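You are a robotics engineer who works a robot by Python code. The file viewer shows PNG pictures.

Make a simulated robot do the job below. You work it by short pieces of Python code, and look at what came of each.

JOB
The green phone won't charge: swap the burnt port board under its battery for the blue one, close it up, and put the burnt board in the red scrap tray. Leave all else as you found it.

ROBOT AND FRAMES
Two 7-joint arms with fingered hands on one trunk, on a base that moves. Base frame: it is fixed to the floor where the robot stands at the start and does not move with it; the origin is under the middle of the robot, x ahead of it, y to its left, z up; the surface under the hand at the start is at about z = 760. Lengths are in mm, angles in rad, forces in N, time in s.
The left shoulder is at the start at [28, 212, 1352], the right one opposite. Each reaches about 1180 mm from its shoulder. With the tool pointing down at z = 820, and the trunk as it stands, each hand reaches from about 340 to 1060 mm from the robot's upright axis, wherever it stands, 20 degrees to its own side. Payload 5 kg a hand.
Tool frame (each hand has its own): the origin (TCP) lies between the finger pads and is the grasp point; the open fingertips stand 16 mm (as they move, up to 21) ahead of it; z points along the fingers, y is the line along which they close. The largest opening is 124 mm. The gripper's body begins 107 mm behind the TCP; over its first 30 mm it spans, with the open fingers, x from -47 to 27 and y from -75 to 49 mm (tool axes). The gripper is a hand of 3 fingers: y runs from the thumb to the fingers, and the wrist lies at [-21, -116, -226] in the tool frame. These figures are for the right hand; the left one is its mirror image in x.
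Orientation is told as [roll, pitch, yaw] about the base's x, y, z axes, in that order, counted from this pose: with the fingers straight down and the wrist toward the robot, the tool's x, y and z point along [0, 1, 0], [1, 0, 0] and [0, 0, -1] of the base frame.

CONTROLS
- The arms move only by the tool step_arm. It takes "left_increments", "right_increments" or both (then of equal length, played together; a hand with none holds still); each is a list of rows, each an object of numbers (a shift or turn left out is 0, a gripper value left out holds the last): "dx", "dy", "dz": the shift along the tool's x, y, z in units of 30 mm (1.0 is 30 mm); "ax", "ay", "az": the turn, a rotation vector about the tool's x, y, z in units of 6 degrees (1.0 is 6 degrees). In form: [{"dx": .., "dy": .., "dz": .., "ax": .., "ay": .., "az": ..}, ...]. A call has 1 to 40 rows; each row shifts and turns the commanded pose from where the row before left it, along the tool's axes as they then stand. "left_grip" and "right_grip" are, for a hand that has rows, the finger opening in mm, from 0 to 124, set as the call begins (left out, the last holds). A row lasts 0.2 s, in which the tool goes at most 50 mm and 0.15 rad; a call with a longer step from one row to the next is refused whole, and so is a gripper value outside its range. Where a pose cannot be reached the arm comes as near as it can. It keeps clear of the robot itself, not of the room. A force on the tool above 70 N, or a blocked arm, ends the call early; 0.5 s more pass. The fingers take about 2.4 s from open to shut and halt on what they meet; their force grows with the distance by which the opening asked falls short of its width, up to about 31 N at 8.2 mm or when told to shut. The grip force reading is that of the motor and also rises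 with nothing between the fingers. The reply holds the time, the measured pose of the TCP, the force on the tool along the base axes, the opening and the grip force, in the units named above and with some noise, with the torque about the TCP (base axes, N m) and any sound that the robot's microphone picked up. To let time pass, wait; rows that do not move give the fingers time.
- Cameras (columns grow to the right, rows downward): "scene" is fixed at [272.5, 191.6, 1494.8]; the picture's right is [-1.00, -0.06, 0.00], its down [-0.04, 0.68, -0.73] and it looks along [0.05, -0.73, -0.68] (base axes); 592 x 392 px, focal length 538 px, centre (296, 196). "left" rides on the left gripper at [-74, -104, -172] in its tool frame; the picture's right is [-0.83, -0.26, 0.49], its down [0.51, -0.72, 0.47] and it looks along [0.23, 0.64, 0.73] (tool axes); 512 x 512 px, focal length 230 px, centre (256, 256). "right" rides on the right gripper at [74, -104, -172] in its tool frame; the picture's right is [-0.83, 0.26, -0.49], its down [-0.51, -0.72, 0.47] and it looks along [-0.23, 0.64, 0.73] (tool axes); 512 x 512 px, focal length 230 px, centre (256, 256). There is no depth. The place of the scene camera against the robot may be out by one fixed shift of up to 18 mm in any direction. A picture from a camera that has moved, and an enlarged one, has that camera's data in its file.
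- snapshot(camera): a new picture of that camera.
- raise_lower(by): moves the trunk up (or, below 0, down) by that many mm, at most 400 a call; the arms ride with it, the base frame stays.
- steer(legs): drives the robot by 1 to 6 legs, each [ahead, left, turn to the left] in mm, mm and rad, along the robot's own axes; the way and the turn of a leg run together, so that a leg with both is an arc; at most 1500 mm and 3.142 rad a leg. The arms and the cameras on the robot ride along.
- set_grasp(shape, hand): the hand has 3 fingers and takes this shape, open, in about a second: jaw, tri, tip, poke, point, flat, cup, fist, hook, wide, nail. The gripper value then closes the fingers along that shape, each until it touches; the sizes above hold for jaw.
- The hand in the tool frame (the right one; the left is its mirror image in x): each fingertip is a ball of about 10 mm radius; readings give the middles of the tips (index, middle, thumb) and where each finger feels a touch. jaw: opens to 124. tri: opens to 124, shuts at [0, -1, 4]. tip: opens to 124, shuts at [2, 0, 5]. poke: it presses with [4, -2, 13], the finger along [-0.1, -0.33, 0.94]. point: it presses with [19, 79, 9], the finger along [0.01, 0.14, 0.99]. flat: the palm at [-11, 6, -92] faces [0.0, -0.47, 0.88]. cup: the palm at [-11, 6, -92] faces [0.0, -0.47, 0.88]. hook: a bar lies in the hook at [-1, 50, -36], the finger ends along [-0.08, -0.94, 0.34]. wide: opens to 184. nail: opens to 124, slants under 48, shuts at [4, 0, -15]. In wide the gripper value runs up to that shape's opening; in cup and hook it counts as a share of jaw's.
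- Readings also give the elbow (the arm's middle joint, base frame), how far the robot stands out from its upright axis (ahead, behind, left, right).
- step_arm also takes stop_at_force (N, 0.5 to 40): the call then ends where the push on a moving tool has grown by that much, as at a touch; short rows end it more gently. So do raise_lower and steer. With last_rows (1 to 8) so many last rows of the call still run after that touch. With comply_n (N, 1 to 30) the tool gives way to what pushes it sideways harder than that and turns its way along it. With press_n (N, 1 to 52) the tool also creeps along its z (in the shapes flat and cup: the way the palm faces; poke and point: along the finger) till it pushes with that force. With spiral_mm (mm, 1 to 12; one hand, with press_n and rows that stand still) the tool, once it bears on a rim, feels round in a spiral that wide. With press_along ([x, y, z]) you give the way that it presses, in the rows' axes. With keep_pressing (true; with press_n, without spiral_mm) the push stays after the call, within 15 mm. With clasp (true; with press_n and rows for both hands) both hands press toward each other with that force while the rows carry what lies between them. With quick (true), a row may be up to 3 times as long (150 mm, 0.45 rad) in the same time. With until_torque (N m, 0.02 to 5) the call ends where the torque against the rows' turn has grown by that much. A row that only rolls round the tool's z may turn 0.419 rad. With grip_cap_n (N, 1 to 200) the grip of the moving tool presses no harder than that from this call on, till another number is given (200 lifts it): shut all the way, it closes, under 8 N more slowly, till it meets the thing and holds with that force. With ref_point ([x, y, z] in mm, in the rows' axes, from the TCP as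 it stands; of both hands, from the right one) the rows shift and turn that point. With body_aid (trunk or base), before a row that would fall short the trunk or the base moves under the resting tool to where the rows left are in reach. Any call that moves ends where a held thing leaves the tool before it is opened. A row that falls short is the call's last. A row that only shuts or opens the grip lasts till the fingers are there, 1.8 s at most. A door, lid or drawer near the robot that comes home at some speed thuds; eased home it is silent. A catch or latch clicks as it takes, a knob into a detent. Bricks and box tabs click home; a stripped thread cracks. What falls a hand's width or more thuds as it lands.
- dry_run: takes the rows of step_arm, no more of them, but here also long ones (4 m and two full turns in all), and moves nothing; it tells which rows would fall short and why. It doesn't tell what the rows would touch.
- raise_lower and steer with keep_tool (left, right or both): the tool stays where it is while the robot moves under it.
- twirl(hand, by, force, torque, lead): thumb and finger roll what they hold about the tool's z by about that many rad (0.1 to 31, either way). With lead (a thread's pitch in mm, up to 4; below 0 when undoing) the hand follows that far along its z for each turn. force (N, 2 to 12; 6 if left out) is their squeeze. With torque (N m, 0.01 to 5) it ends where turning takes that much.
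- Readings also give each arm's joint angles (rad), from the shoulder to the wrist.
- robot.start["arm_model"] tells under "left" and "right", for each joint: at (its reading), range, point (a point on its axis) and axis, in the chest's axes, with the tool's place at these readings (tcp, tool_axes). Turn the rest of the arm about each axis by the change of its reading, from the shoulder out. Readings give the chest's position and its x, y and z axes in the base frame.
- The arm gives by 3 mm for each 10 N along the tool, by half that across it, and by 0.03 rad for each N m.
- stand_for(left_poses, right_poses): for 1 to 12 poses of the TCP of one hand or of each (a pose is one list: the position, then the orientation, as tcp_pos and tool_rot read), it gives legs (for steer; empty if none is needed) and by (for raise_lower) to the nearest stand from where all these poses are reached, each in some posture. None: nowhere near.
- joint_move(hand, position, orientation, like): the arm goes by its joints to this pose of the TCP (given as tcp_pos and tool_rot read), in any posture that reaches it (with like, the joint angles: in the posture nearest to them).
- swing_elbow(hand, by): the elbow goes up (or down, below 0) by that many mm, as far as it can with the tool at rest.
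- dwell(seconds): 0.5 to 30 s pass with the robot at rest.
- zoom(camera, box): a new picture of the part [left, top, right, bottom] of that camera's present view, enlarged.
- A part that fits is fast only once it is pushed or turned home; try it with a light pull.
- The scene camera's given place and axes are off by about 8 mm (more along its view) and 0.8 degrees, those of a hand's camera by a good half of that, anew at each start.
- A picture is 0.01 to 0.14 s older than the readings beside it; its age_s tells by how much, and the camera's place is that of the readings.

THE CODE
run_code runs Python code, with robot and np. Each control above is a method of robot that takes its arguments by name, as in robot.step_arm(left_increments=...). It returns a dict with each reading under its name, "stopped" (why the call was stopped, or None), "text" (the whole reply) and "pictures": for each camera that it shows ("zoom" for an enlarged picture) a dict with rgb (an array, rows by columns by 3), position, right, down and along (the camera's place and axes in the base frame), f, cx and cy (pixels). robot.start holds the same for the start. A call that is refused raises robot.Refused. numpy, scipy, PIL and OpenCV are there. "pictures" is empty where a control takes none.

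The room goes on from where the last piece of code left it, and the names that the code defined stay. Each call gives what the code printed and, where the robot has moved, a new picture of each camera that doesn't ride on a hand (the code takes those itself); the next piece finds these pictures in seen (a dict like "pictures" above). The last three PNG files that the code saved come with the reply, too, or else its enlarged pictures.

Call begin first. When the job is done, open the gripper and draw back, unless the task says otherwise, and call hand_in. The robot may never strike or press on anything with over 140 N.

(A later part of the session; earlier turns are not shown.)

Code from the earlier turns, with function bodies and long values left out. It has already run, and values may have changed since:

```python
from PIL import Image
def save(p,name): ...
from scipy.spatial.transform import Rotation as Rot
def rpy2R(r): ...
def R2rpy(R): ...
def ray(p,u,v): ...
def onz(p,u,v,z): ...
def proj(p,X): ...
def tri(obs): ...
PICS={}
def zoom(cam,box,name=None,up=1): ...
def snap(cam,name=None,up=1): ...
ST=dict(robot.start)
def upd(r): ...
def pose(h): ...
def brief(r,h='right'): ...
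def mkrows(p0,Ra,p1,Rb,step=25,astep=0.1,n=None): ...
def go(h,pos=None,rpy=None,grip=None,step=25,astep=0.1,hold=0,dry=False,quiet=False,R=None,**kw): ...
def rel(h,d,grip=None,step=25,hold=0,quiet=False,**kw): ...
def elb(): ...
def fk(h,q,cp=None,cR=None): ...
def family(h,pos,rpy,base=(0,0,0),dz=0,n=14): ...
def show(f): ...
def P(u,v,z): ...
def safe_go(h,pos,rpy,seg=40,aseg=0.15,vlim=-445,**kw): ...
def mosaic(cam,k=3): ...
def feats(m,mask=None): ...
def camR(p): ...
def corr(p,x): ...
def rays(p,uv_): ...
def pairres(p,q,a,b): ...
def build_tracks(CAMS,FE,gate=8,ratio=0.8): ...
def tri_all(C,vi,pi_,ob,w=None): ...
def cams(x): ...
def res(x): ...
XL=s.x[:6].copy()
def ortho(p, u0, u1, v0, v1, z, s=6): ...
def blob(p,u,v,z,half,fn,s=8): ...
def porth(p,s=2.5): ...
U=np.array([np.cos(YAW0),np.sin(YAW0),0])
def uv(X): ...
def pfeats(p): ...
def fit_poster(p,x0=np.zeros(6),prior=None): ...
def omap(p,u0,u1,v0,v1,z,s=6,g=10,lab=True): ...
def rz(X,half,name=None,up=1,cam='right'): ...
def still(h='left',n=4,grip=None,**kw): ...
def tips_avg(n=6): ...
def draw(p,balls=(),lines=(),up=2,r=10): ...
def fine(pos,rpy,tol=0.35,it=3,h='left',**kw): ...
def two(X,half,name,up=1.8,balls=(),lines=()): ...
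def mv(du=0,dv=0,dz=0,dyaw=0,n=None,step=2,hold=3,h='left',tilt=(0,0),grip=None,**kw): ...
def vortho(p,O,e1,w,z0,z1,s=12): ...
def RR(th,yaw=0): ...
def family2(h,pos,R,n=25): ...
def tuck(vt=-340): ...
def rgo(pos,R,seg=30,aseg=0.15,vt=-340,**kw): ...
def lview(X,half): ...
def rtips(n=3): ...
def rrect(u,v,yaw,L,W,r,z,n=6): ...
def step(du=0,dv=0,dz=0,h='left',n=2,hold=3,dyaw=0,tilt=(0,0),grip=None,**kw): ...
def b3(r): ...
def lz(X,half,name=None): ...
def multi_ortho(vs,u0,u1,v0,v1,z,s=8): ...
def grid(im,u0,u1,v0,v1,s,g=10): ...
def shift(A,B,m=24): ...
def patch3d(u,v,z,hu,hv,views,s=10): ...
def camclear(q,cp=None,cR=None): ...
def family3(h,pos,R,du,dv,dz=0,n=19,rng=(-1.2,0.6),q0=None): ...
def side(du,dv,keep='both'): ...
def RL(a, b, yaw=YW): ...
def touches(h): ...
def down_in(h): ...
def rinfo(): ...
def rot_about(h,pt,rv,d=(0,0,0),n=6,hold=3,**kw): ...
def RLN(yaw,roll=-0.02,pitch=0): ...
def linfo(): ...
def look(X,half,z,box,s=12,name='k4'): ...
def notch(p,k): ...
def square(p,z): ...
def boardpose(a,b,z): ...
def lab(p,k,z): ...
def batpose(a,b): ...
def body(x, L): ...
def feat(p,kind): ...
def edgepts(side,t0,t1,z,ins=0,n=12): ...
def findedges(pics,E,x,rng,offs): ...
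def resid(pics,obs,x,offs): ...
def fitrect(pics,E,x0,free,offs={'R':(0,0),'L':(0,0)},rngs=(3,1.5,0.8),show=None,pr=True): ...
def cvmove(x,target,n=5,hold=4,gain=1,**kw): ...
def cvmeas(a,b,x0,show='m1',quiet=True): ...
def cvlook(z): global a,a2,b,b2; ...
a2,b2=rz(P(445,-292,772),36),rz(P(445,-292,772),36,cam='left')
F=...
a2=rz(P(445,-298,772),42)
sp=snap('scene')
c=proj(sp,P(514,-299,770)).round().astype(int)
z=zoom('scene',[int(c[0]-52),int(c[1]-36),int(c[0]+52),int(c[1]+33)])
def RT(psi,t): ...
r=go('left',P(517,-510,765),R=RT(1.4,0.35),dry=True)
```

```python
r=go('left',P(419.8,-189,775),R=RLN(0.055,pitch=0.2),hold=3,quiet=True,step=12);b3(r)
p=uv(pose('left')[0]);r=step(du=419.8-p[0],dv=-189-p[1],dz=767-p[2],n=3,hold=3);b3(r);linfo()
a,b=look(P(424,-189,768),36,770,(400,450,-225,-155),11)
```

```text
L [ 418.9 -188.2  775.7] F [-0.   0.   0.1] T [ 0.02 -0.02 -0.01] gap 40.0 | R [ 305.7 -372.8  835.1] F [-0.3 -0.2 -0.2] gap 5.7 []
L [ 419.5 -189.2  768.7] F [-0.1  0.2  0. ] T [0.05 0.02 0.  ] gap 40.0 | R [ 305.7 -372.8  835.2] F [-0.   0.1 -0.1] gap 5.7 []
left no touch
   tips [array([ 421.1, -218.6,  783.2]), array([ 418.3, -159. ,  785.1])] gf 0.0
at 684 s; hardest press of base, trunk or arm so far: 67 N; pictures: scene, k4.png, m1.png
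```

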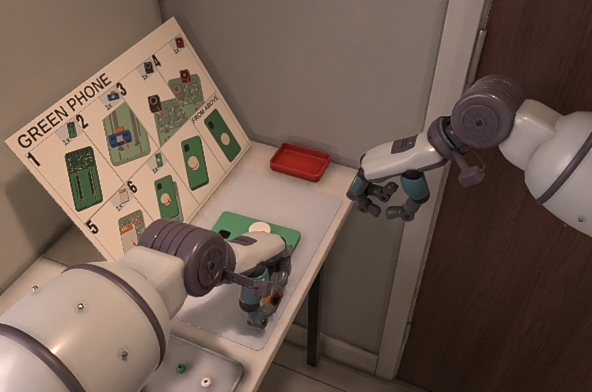

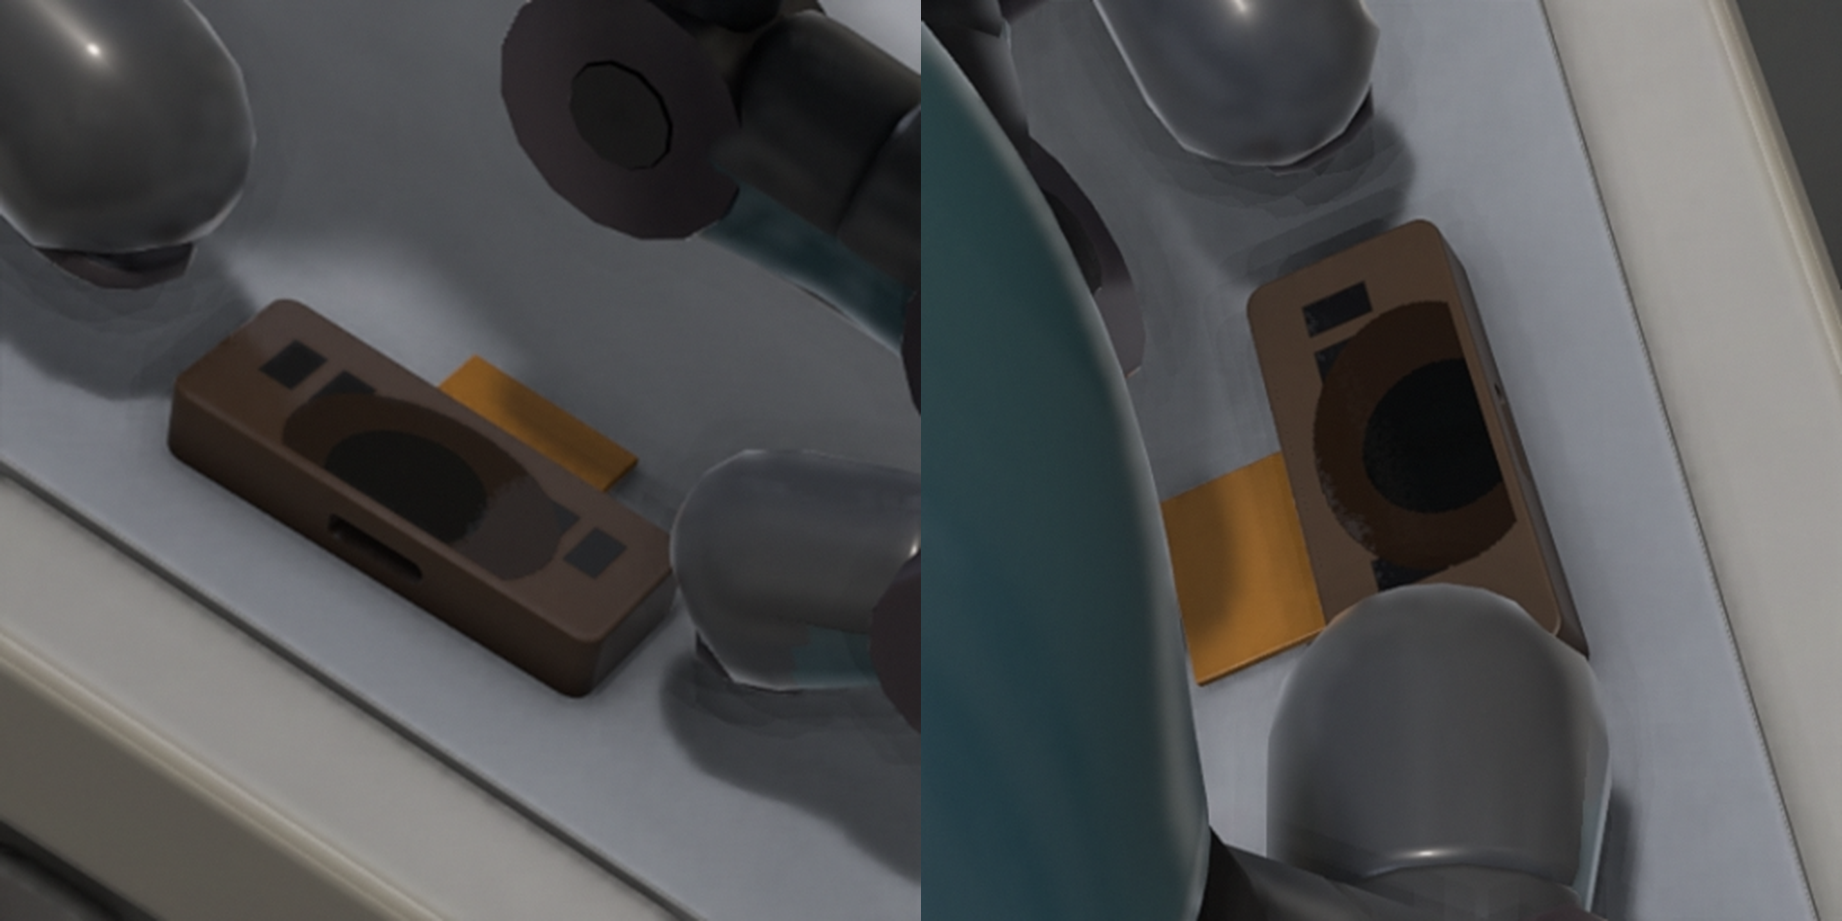

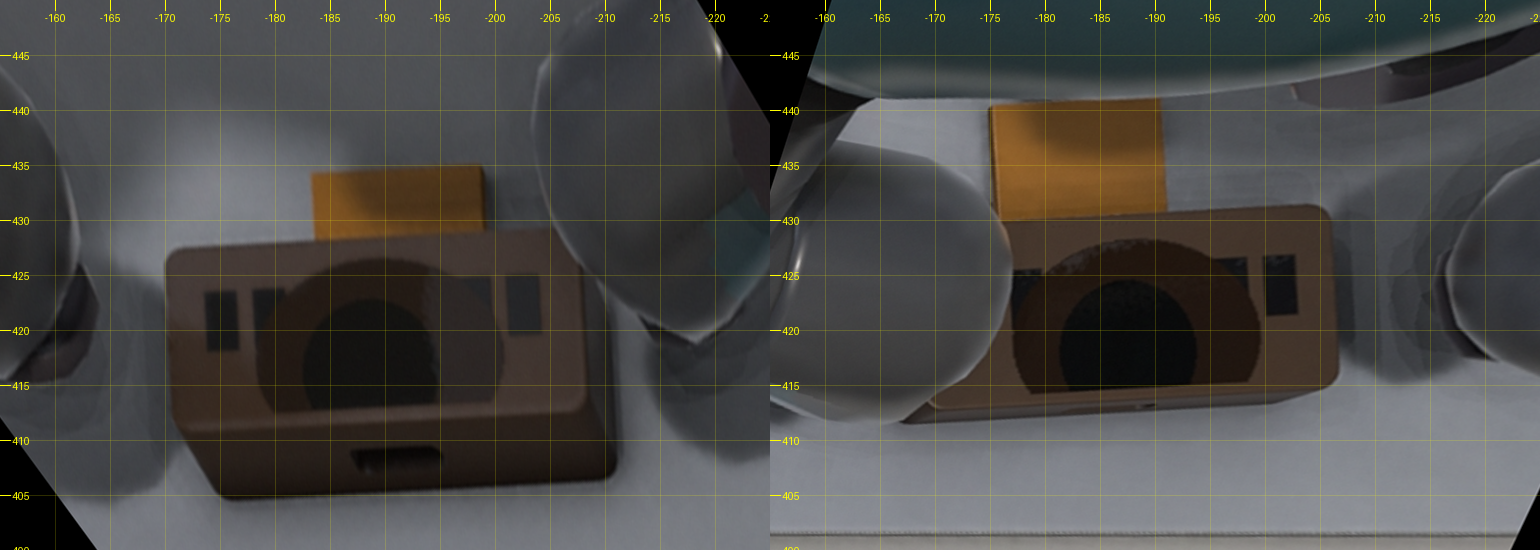

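```python
r=step(du=0.3,dv=0.6,dz=-12,n=10,hold=0,stop_at_force=2);b3(r)
r=step(dz=1.5,n=2,hold=3);b3(r);linfo()
r=still('left',10,grip=0,grip_cap_n=6.5);b3(r);linfo()
r=step(dz=10,n=5,hold=4);b3(r);linfo()
a,b=look(P(424,-189,778),36,780,(400,450,-225,-155),11)
```

```text
L [ 420.8 -189.4  757.1] F [ 0.2 -0.5 -0.4] T [ 0.01  0.01 -0.03] gap 41.4 | R [ 305.6 -372.7  835.1] F [-0.   0.6  0. ] gap 5.7 ['stopped in row 10 (left hand): the force on the tool changed by as much as was asked; the commanded pose now l']
L [ 421.7 -190.   758.5] F [ 0.1 -0.1 -0.2] T [ 0.01 -0.01 -0.01] gap 41.5 | R [ 305.6 -372.7  835.2] F [-0.2 -0.1 -0. ] gap 5.7 []
left no touch
   tips [array([ 422.7, -219.6,  774.4]), array([ 420.6, -158.8,  775.1])] gf 0.1
L [ 420.9 -189.4  758.6] F [ 0.1 -0.1  1.5] T [-0.   -0.02  0.  ] gap 31.9 | R [ 305.5 -372.7  835.2] F [-0.1 -0.1  0.2] gap 5.7 []
left touch [array([ 423. , -208.6,  767.2]), None, array([ 422.3, -170.7,  765.5])]
   tips [array([ 421.4, -215. ,  775.1]), array([ 419.7, -162.2,  775.7])] gf 6.2
L [ 421.4 -188.4  768.1] F [ 0.2 -0.  -0.2] T [0.02 0.02 0.03] gap 31.3 | R [ 305.7 -372.8  835.2] F [ 0.2  0.  -0.1] gap 5.7 []
left touch [array([ 423.4, -207.6,  776.9]), None, array([ 422.3, -169.1,  775.6])]
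   tips [array([ 421.8, -214. ,  784.6]), array([ 419.8, -160.7,  784. ])] gf 6.9
at 692 s; hardest press of base, trunk or arm so far: 67 N; pictures: scene, k4.png, m1.png
```

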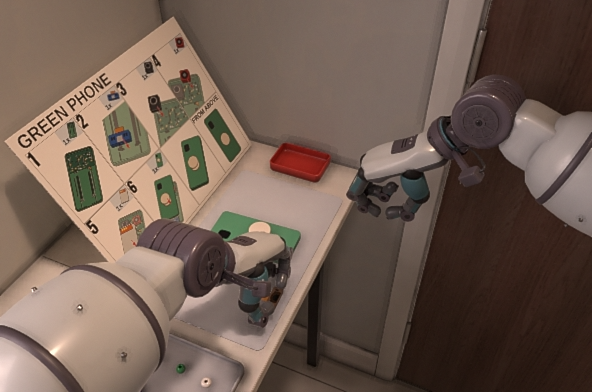

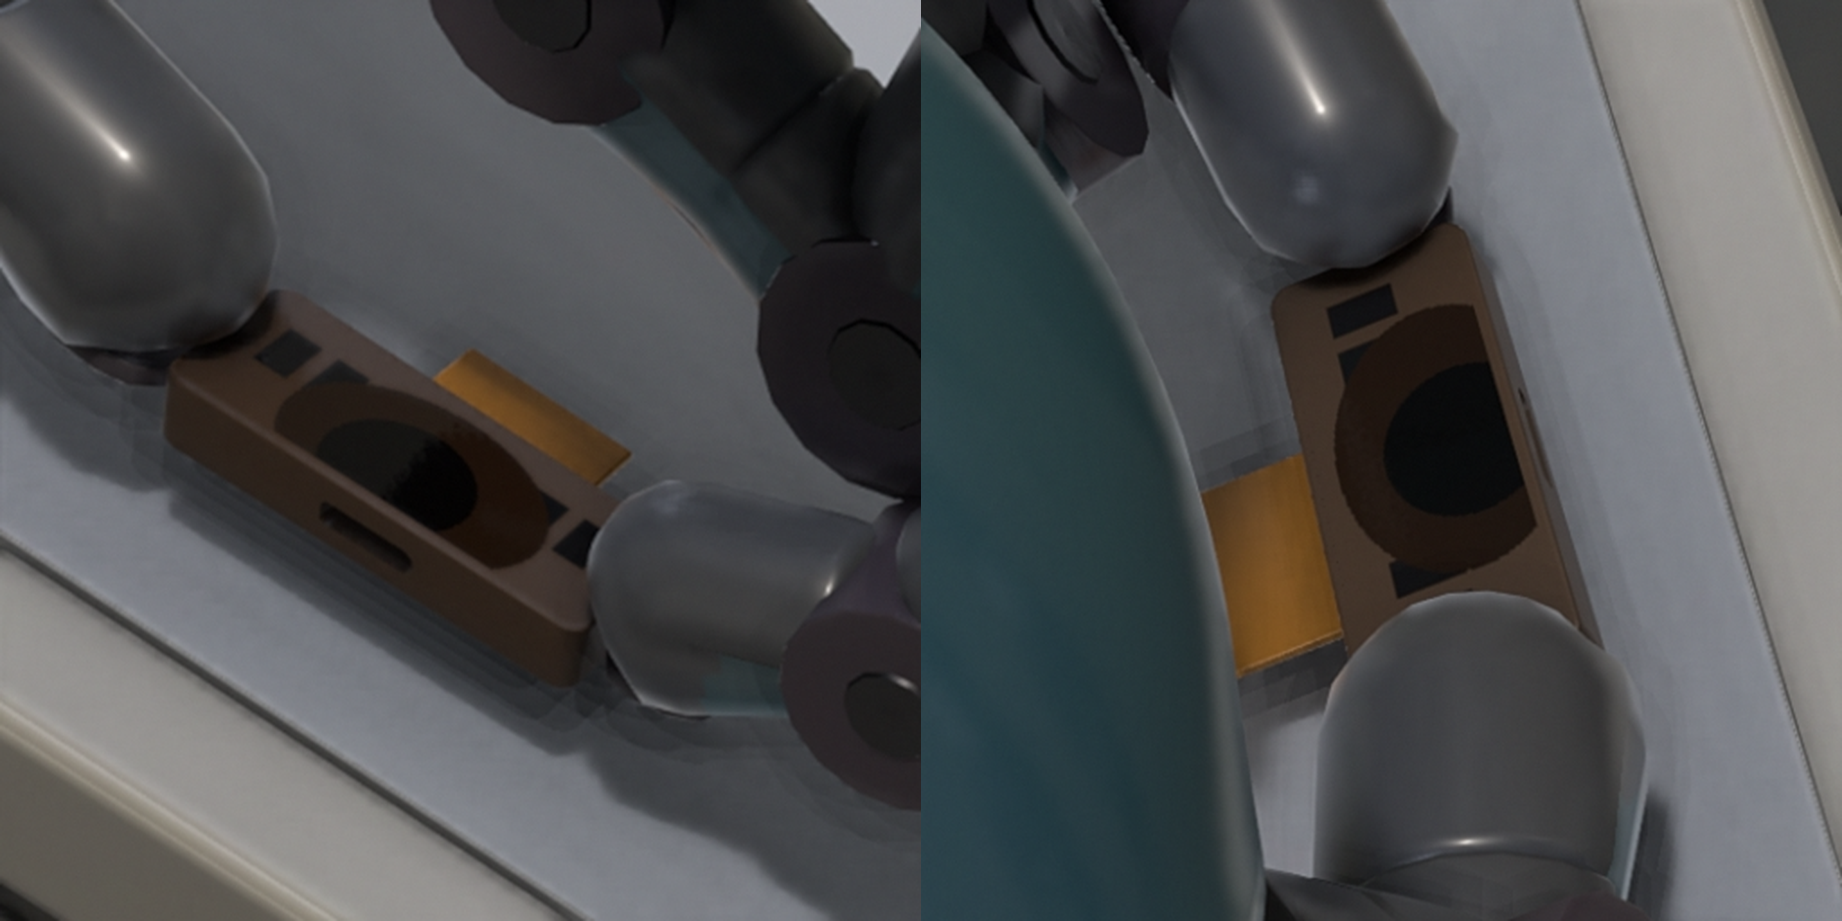

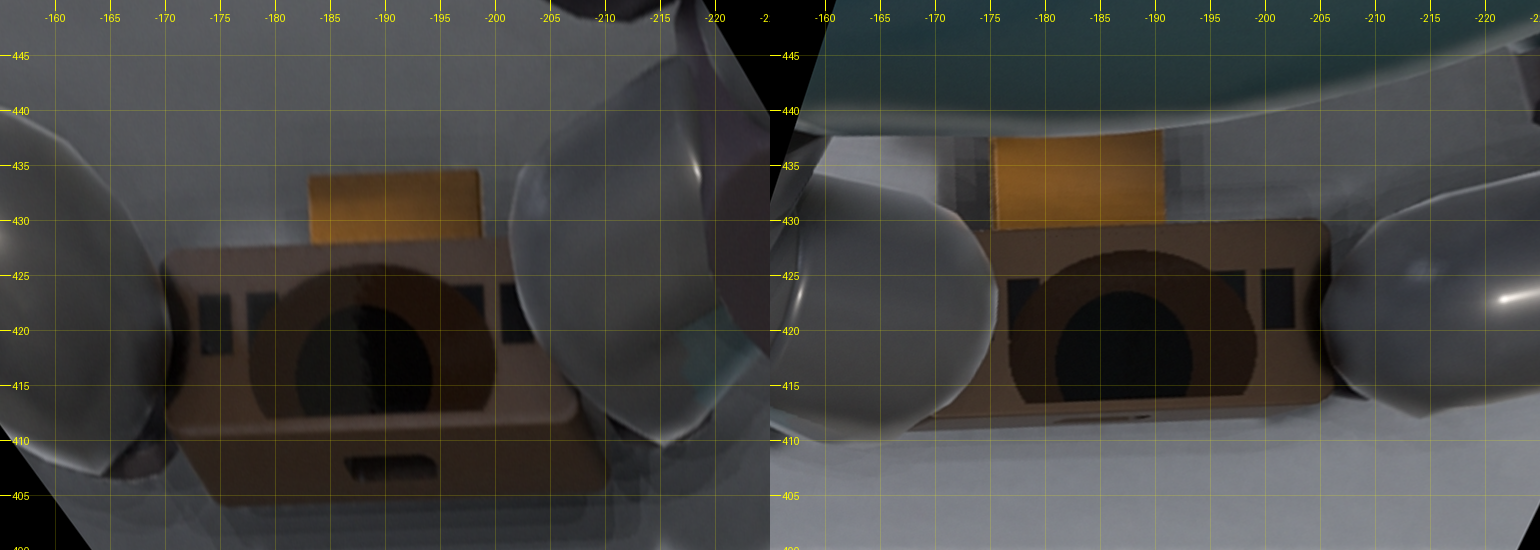

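```python
r=go('left',P(470,-205,825),hold=2,quiet=True,step=12);b3(r);linfo();elb()
def dry(pos,R,h='left'):
    p0,Ra=pose(h);t=robot.dry_run(**{h+'_increments':mkrows(p0,Ra,pos,R,25,0.1)})['text'];return t.split('\n')[0][:230]
for psi,t in((1.4,0.35),(1.25,0.35),(1.1,0.35),(1.25,0.45),(1.4,0.5),(1.25,0.25)):
    print(psi,t,dry(P(517,-510,762),RT(psi,t)))
```

```text
L [ 469.8 -205.6  826.4] F [-0.1  0.1 -0.1] T [ 0.03 -0.01  0.  ] gap 31.3 | R [ 305.5 -372.8  835. ] F [-0.4  0.4 -0.2] gap 5.7 []
left touch [array([ 471.3, -224. ,  834.7]), None, array([ 471.6, -186.6,  834.2])]
   tips [array([ 470.3, -231.2,  842.8]), array([ 468.2, -177.9,  842.4])] gf 6.8
left elbow [ 588.8  167.8 1119.9] u,v 498 356 q [1.269, 0.358, -1.513, 1.546, 1.248, -0.756, 0.04]
right elbow [-315.4 -194.6  979.6] u,v -232 -289 q [-0.01, 0.665, 0.183, 2.047, 0.867, -1.182, -0.26]
1.4 0.35 left hand would fall short: row 14 (row 14: joint 2 at its end (1 is at the shoulder); short by 16.0 mm and 0.07 rad; the last pose is in reach with the trunk moved by -100.0 mm; with body_aid the robot looks for a place from whic
1.25 0.35 left hand would fall short: row 13 (row 13: joint 2 at its end (1 is at the shoulder); short by 8.0 mm and 0.035 rad; the last pose is in reach with the trunk moved by -100.0 mm; with body_aid the robot looks for a place from whic
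1.1 0.35 every row is in reach
1.25 0.45 every row is in reach
1.4 0.5 every row is in reach
1.25 0.25 left hand would fall short: row 13 (row 13: joint 2 at its end (1 is at the shoulder); short by 19.0 mm and 0.07 rad; the last pose is in reach with the trunk moved by -100.0 mm; with body_aid the robot looks for a place from whic
at 694 s; hardest press of base, trunk or arm so far: 67 N; pictures: scene
```

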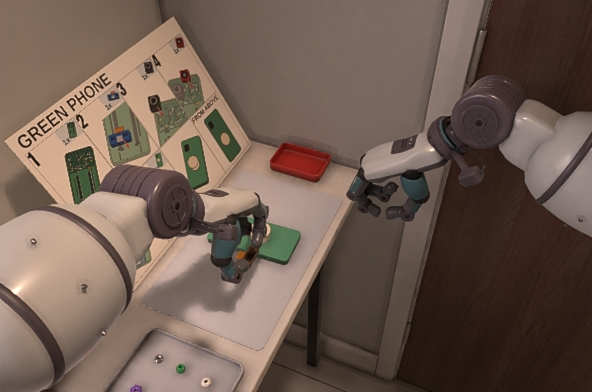

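```python
p,R=pose('right');tgt=P(205,-350,800)
print(dry(tgt,R,'right'))
r=rgo(tgt,R);elb();print(camclear(ST['right_joint angles']),ST['stands out']);linfo()
```

```text
every row is in reach
1 4 [ 280.9 -366.8  826.8] relbow [-258.6 -275.2  986.5] None
2 4 [ 255.3 -361.2  817.5] relbow [-284.4 -268.4  993.6] None
3 4 [ 230.7 -356.9  808.7] relbow [-306.4 -251.4  997.4] None
4 4 [ 204.  -350.5  800.2] relbow [-329.6 -238.6 1005.7] None
t 697.4 stop None | right pos [74.3, -398.7, 800.2] rot [-0.006, 0.004, -0.299] F [0.9, -0.9, -0.3] T [-0.04, 0.01, 0.01] gap 5.7 gf 0.2
   > left_touch: [[-0.8, 18.4, -8.0], -, [-0.1, -18.2, -7.4]]
   > right joints allow a turn about the tool's z of: [1.222, -3.491]
   > hardest press of base, trunk or arm so far: 67 N
left elbow [ 586.1  162.7 1118.9] u,v 497 350 q [1.271, 0.36, -1.511, 1.548, 1.248, -0.756, 0.042]
right elbow [-390.6 -113.9 1005.7] u,v -330 -239 q [-0.3, 0.623, 0.325, 2.143, 0.901, -1.07, -0.353]
(25, 107) [669.0, 260.0, 424.0, 590.0]
left touch [array([ 471.6, -223.6,  835. ]), None, array([ 470. , -187. ,  833.5])]
   tips [array([ 469.8, -230.2,  843. ]), array([ 468.1, -177.7,  842.5])] gf 6.5
at 697 s; hardest press of base, trunk or arm so far: 67 N; pictures: scene
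```

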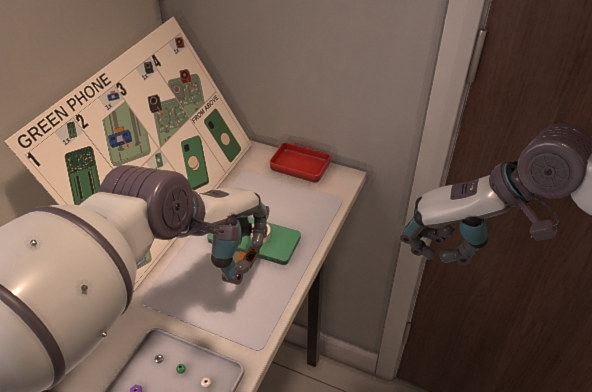

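```python
r=go('left',P(515,-420,822),R=RT(1.25,0.45),hold=3,quiet=True,step=14,astep=0.07);b3(r);linfo();elb()
bl=corr(snap('left'),XL);print(uv(bl['position']))
b=rz(P(517,-500,775),85,cam='left')
Image.fromarray(np.hstack([draw(bl,up=1.8),draw(b,up=1.8)])).save('k4.png')
Image.fromarray(np.hstack([omap(b,450,590,-570,-460,782,6,10),omap(b,450,590,-570,-460,762,6,10)])).save('m1.png')
sp=snap('scene');c=proj(sp,P(517,-490,790)).round().astype(int);z=zoom('scene',[int(c[0]-90),int(c[1]-70),int(c[0]+90),int(c[1]+50)]);Image.fromarray(draw(z,up=2)).save('m0.png')
```

```text
L [ 513.8 -421.   820.8] F [ 0.5 -0.1  0.2] T [-0.02 -0.05  0.06] gap 31.1 | R [ 204.5 -350.6  799.4] F [-0.   0.   0.1] gap 5.7 []
left touch [array([ 531.5, -422.7,  830.3]), None, array([ 496.1, -412.4,  823.5])]
   tips [array([ 535.9, -425. ,  840.3]), array([ 486.4, -409.1,  832.5])] gf 6.6
left elbow [ 397.5   39.1 1021.2] u,v 361 170 q [0.997, -0.112, -1.241, 1.187, -0.042, -1.002, 1.566]
right elbow [-390.6 -113.9 1005.7] u,v -330 -239 q [-0.302, 0.623, 0.321, 2.14, 0.901, -1.068, -0.354]
[ 395.3 -378.3  985.1]
at 702 s; hardest press of base, trunk or arm so far: 67 N; pictures: scene, k4.png, m1.png, m0.png
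```

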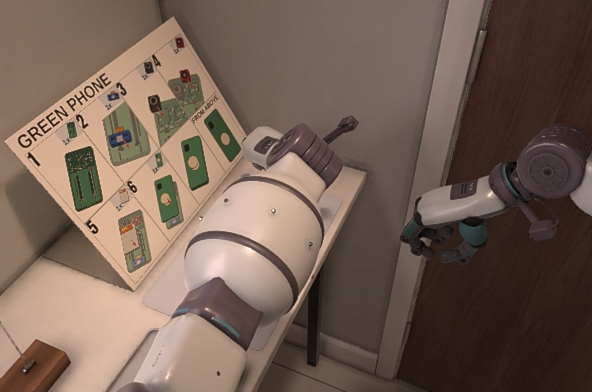

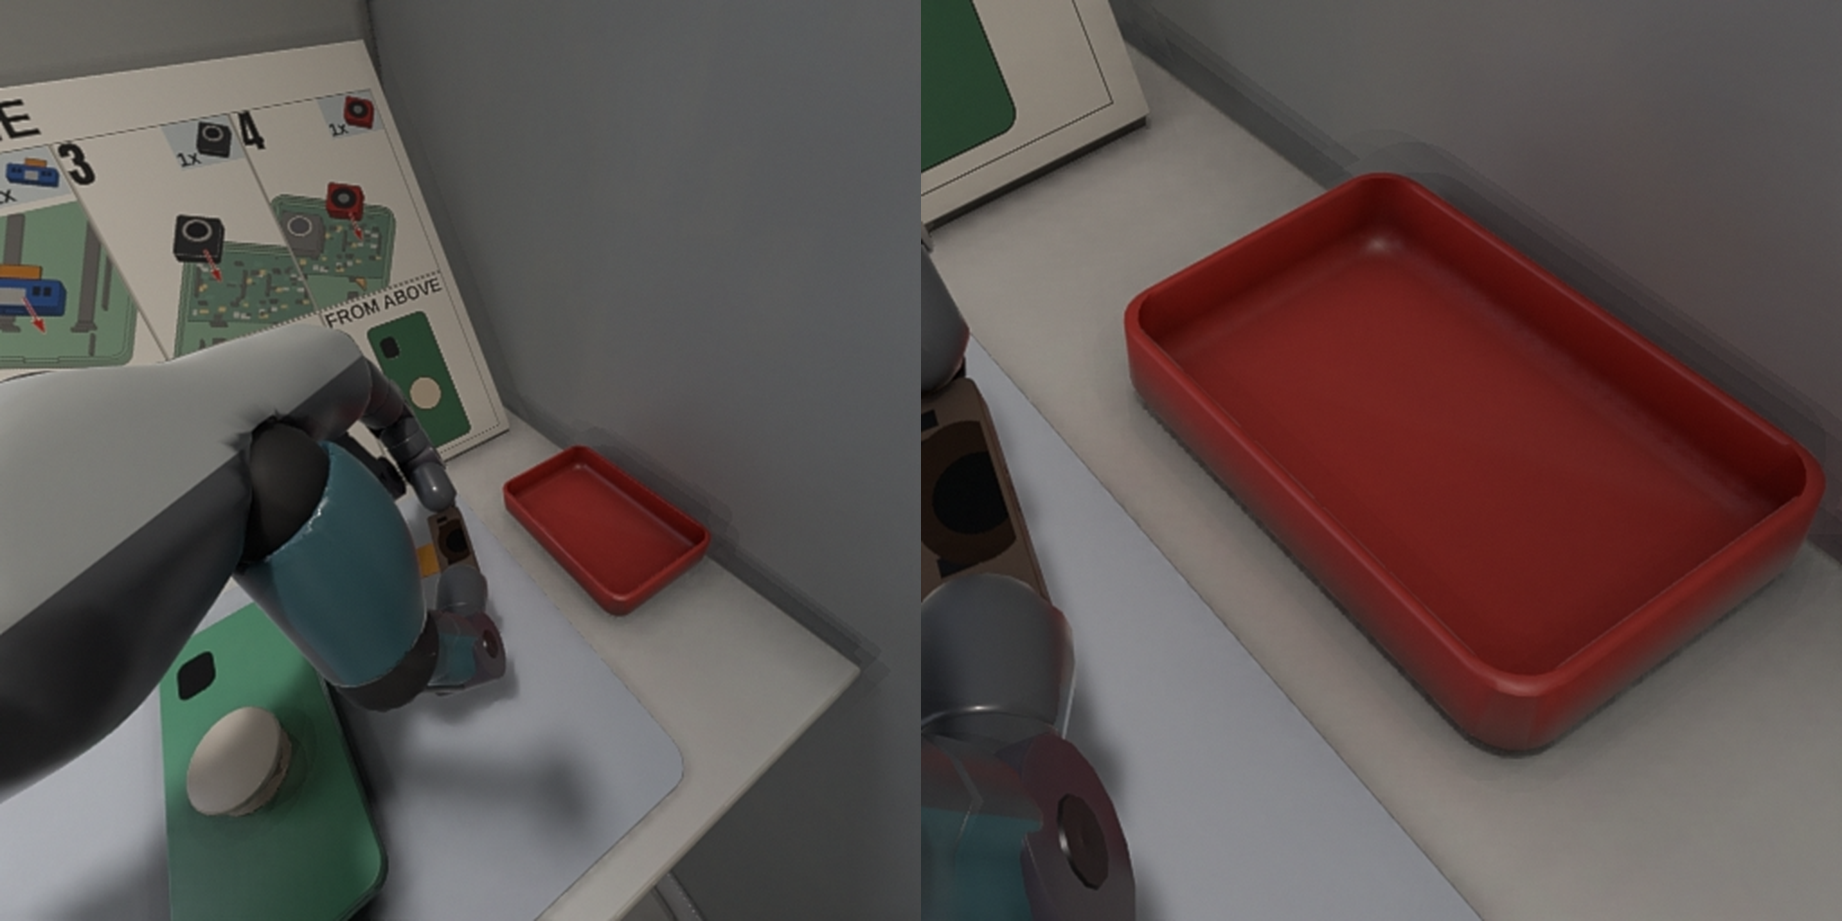

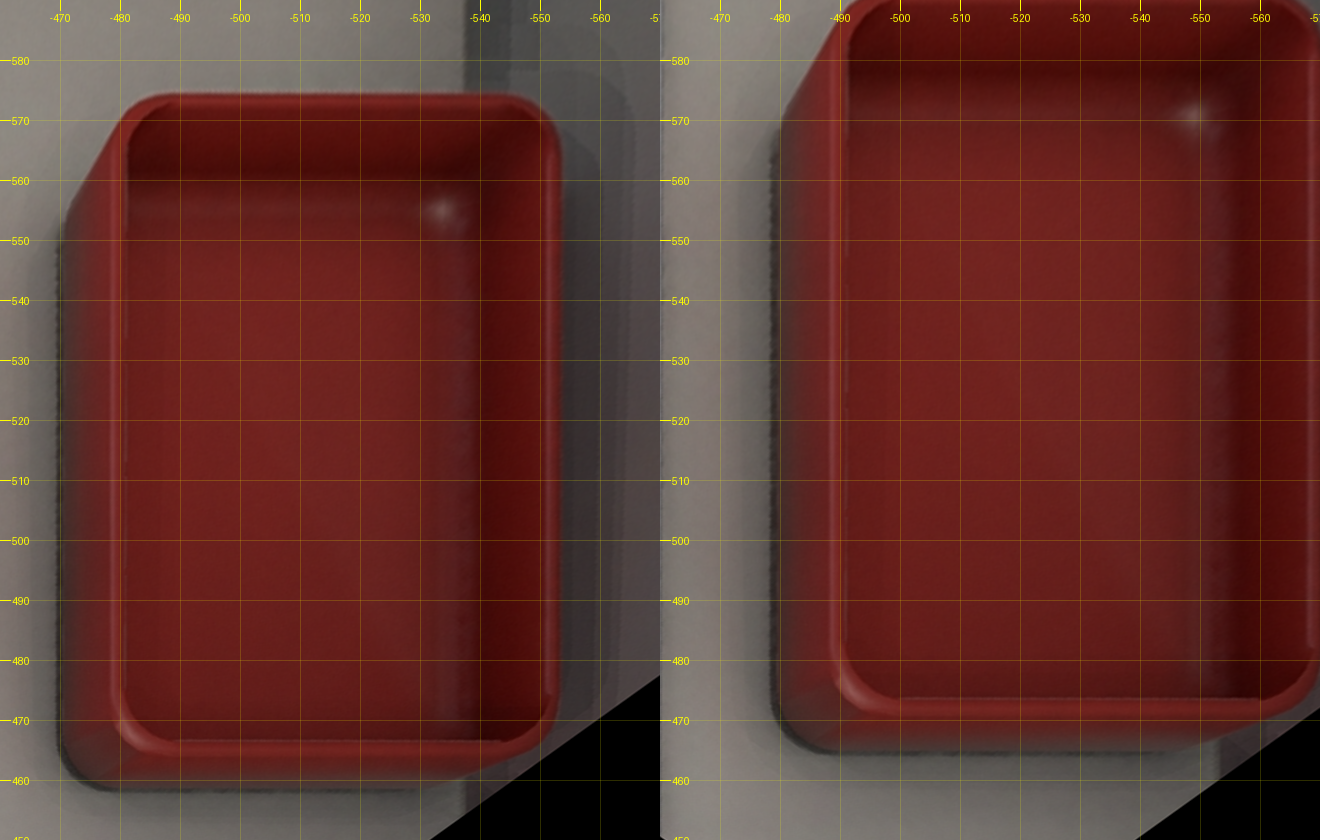

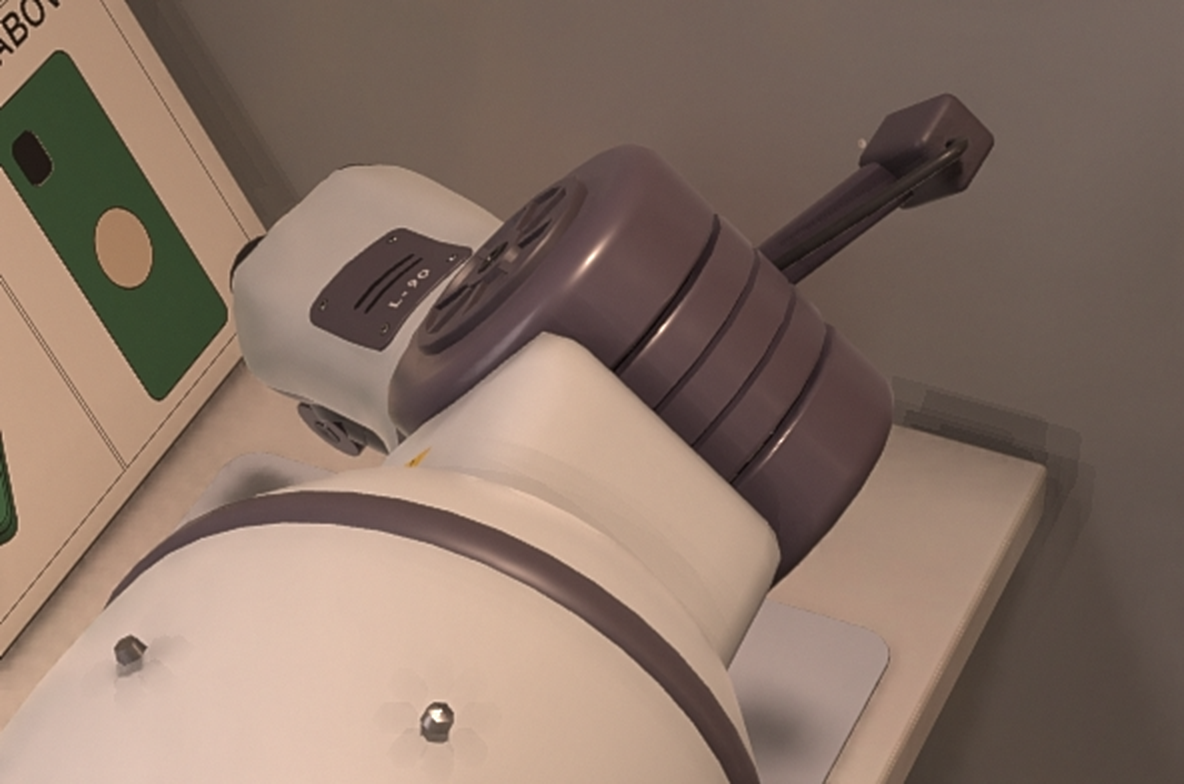

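```python
for psi,t in((1.25,0.45),(1.2,0.45),(1.1,0.45),(1.2,0.55)):
    print(psi,t,dry(P(516,-523,758),RLN(psi,pitch=t)),'|',dry(P(516,-523,800),RLN(psi,pitch=t)))
```

```text
1.25 0.45 left hand would fall short: row 5 (row 5: joint 2 at its end (1 is at the shoulder); short by 12.0 mm and 0.017 rad; the last pose is in reach with the trunk moved by -100.0 mm; with body_aid the robot looks for a place from which | every row is in reach
1.2 0.45 left hand would fall short: row 5 (row 5: joint 2 at its end (1 is at the shoulder); short by 11.0 mm and 0.017 rad; the last pose is in reach with the trunk moved by -100.0 mm; with body_aid the robot looks for a place from which | every row is in reach
1.1 0.45 left hand would fall short: row 5 (row 5: joint 2 at its end (1 is at the shoulder); short by 9.0 mm and 0.017 rad; the last pose is in reach with the trunk moved by -100.0 mm; with body_aid the robot looks for a place from which  | every row is in reach
1.2 0.55 every row is in reach | every row is in reach
at 702 s; hardest press of base, trunk or arm so far: 67 N; pictures: scene
```

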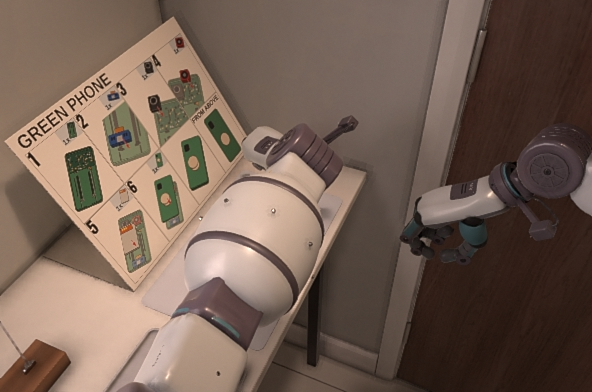

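```python
r=upd(robot.raise_lower(by=-60,keep_tool='both'));b3(r);elb();linfo()
for psi,t in((1.3,0.35),(1.25,0.38),(1.25,0.45)):
    print(psi,t,dry(P(516,-523,756),RLN(psi,pitch=t)),'|',dry(P(516,-523,800),RLN(psi,pitch=t)))
```

```text
L [ 513.7 -419.9  821.4] F [ 0.1 -0.1  0.1] T [ 0.02 -0.02 -0.01] gap 31.1 | R [ 205.  -350.8  799.9] F [ 0.1 -0.2 -0.4] gap 5.7 []
left elbow [424.9  28.7 950.8] u,v 391 170 q [1.14, -0.089, -1.19, 1.382, -0.038, -1.168, 1.503]
right elbow [-401.  -132.2  974. ] u,v -333 -259 q [-0.243, 0.668, 0.447, 2.285, 0.963, -1.124, -0.283]
left touch [array([ 532. , -421.6,  830.9]), None, array([ 495.5, -411.5,  824.4])]
   tips [array([ 535.8, -424. ,  840.9]), array([ 486.4, -408.1,  833. ])] gf 6.7
1.3 0.35 every row is in reach | every row is in reach
1.25 0.38 every row is in reach | every row is in reach
1.25 0.45 every row is in reach | every row is in reach
at 703 s; hardest press of base, trunk or arm so far: 67 N; pictures: scene
```

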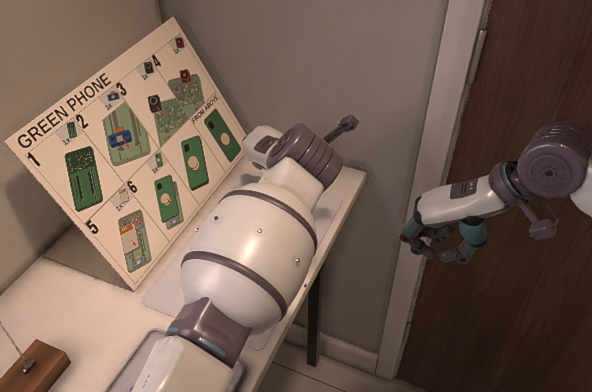

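```python
r=go('left',P(517,-480,810),R=RLN(1.3,pitch=0.35),hold=2,quiet=True,step=12,astep=0.05);b3(r);elb()
r=go('left',P(517,-519,795),hold=3,quiet=True,step=5,stop_at_force=4);b3(r);linfo();elb()
bl=corr(snap('left'),XL);b=rz(P(517,-515,780),75,cam='left')
Image.fromarray(np.hstack([draw(bl,up=1.8),draw(b,up=1.8)])).save('k4.png')
```

```text
L [ 517.3 -480.   809.8] F [ 0.1 -0.5 -0.3] T [-0.01 -0.03  0.  ] gap 31.1 | R [ 204.9 -350.6  799.6] F [-0.  -0.2 -0.1] gap 5.7 []
left elbow [ 412.   -56.8 1027.2] u,v 407 85 q [1.349, -0.237, -1.319, 1.073, 0.244, -1.159, 1.557]
right elbow [-403.7 -131.7  973.3] u,v -336 -260 q [-0.241, 0.67, 0.454, 2.292, 0.969, -1.127, -0.278]
L [ 517.1 -517.6  794.5] F [-0.2 -0.3 -0.3] T [0.02 0.02 0.01] gap 31.1 | R [ 204.8 -350.8  799.3] F [-0.3  0.3 -0.4] gap 5.7 []
left touch [array([ 536.1, -520.3,  800.8]), None, array([ 499.5, -509.4,  800.5])]
   tips [array([ 541.4, -523.2,  810.8]), array([ 491.1, -507.8,  810.4])] gf 6.6
left elbow [ 391.7  -95.7 1072.4] u,v 401 42 q [1.461, -0.332, -1.499, 0.867, 0.393, -1.031, 1.653]
right elbow [-402.9 -129.6  969.5] u,v -336 -258 q [-0.241, 0.67, 0.454, 2.29, 0.967, -1.127, -0.279]
at 708 s; hardest press of base, trunk or arm so far: 67 N; pictures: scene, k4.png
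```

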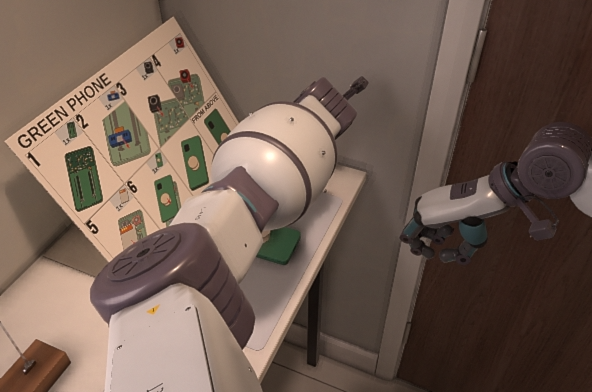

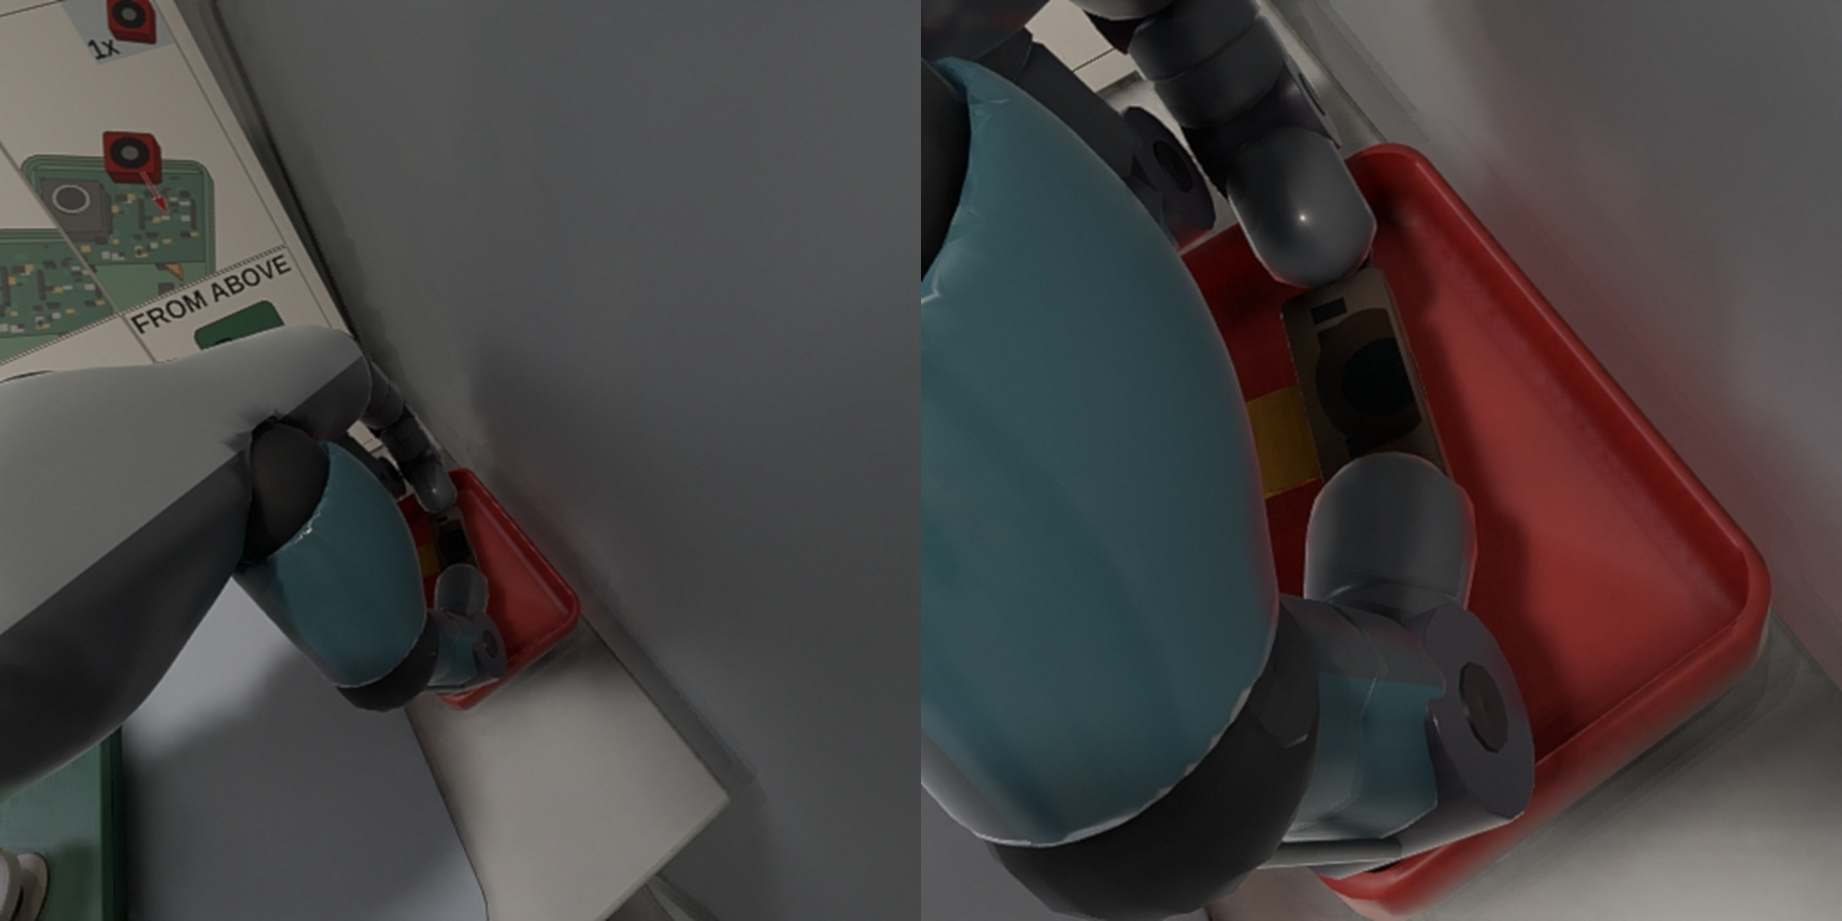

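```python
r=step(du=2,dv=-2.5,dz=-18,n=8,hold=2,stop_at_force=2.5);b3(r)
r=step(dz=-20,n=16,hold=0,stop_at_force=1.5);b3(r)
r=still('left',3);b3(r);linfo()
bl=corr(snap('left'),XL);b=rz(P(517,-515,775),75,cam='left')
Image.fromarray(np.hstack([draw(bl,up=1.8),draw(b,up=1.8)])).save('k4.png')
```

```text
L [ 521.3 -522.7  776.1] F [ 0.2 -0.  -0.2] T [ 0.   -0.03  0.  ] gap 31.1 | R [ 204.7 -350.8  799.3] F [ 0.1 -0.2  0.5] gap 5.7 []
L [ 518.5 -522.4  772. ] F [-0.4  0.3  0.6] T [0.01 0.09 0.02] gap 31.0 | R [ 204.6 -350.8  799.1] F [-0.7  0.7  0.6] gap 5.7 ['stopped in row 6 (left hand): the force on the tool changed by as much as was asked; the commanded pose now li']
L [ 518.5 -522.4  772. ] F [ 0.1 -0.5  1.3] T [-0.    0.06  0.04] gap 30.8 | R [ 204.7 -350.8  799.3] F [0.3 0.2 0.3] gap 5.7 []
left touch [array([ 537.4, -523.8,  778.5]), None, array([ 501.6, -513.2,  777.1])]
   tips [array([ 543.6, -528.1,  786.8]), array([ 493.2, -512.8,  787.2])] gf 6.1
at 713 s; hardest press of base, trunk or arm so far: 67 N; pictures: scene, k4.png
```

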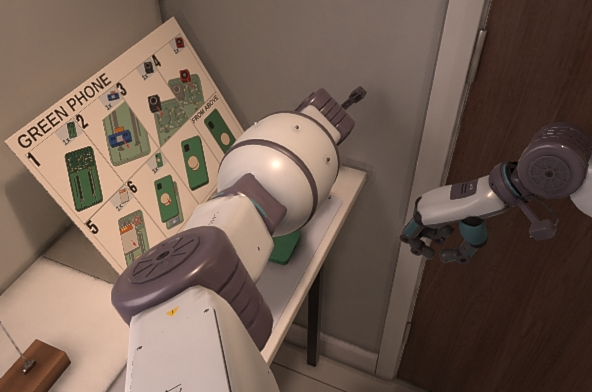

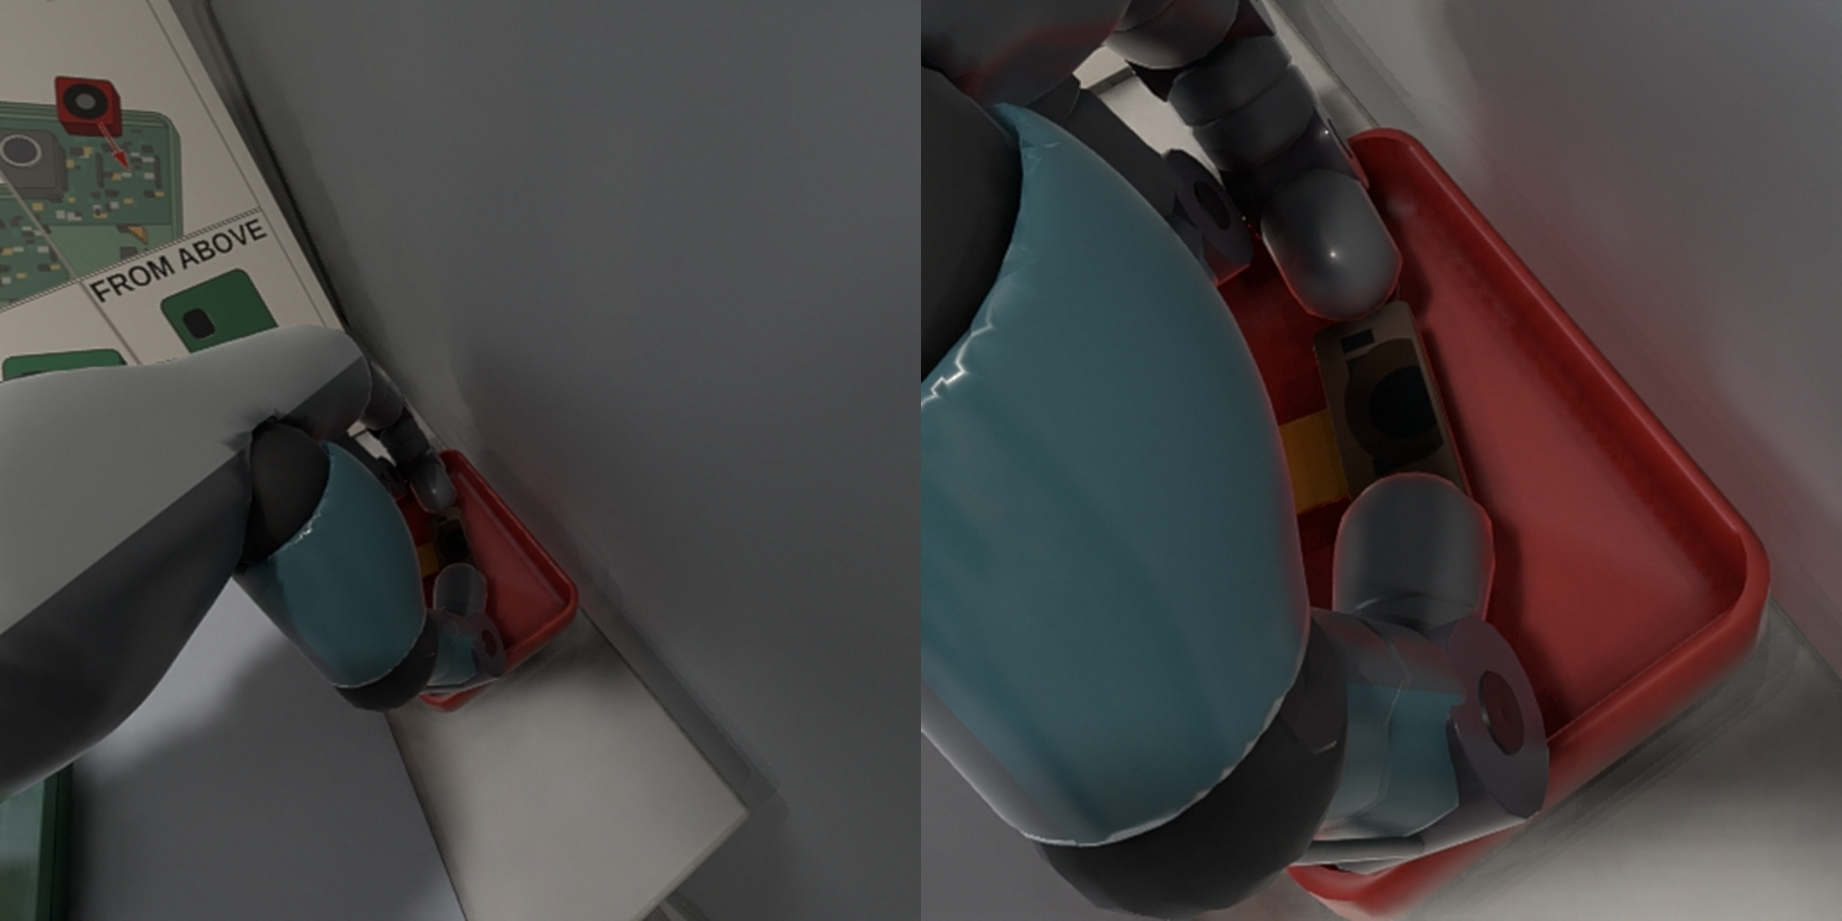

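```python
r=step(dz=4,n=2,hold=1);b3(r)
r=step(du=10,dv=-2.5,n=4,hold=2,stop_at_force=2.5);b3(r)
r=step(dz=-20,n=16,hold=0,stop_at_force=1.5);b3(r)
r=still('left',4);b3(r);linfo()
bl=corr(snap('left'),XL);b=rz(P(520,-515,775),75,cam='left')
Image.fromarray(np.hstack([draw(bl,up=1.8),draw(b,up=1.8)])).save('k4.png')
```

```text
L [ 519.3 -521.6  775.2] F [-0.2  0.2  0.4] T [ 0.06 -0.02 -0.01] gap 30.8 | R [ 204.7 -350.8  799.3] F [0.6 0.6 0. ] gap 5.7 []
L [ 529.4 -524.2  775.8] F [-0.1  0.2 -0.4] T [-0.02  0.02 -0.02] gap 30.8 | R [ 204.7 -350.8  799.3] F [ 0.3 -0.2 -0.2] gap 5.7 []
L [ 527.  -525.4  772.3] F [ 0.1 -0.1  0.1] T [-0.03 -0.02  0.03] gap 30.8 | R [ 204.7 -350.8  799.2] F [-0.5 -0.4 -0.8] gap 5.7 ['stopped in row 6 (left hand): the force on the tool changed by as much as was asked; the commanded pose now li']
L [ 527.1 -525.5  772.4] F [-0.1  0.1  0.3] T [ 0.01 -0.02  0.  ] gap 30.8 | R [ 204.7 -350.8  799.3] F [0.1 0.2 0.2] gap 5.7 []
left touch [array([ 546.8, -527.4,  779.1]), None, array([ 510.3, -515.7,  778.5])]
   tips [array([ 552.1, -531.3,  787.2]), array([ 501.3, -516.1,  789.3])] gf 6.7
at 717 s; hardest press of base, trunk or arm so far: 67 N; pictures: scene, k4.png
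```

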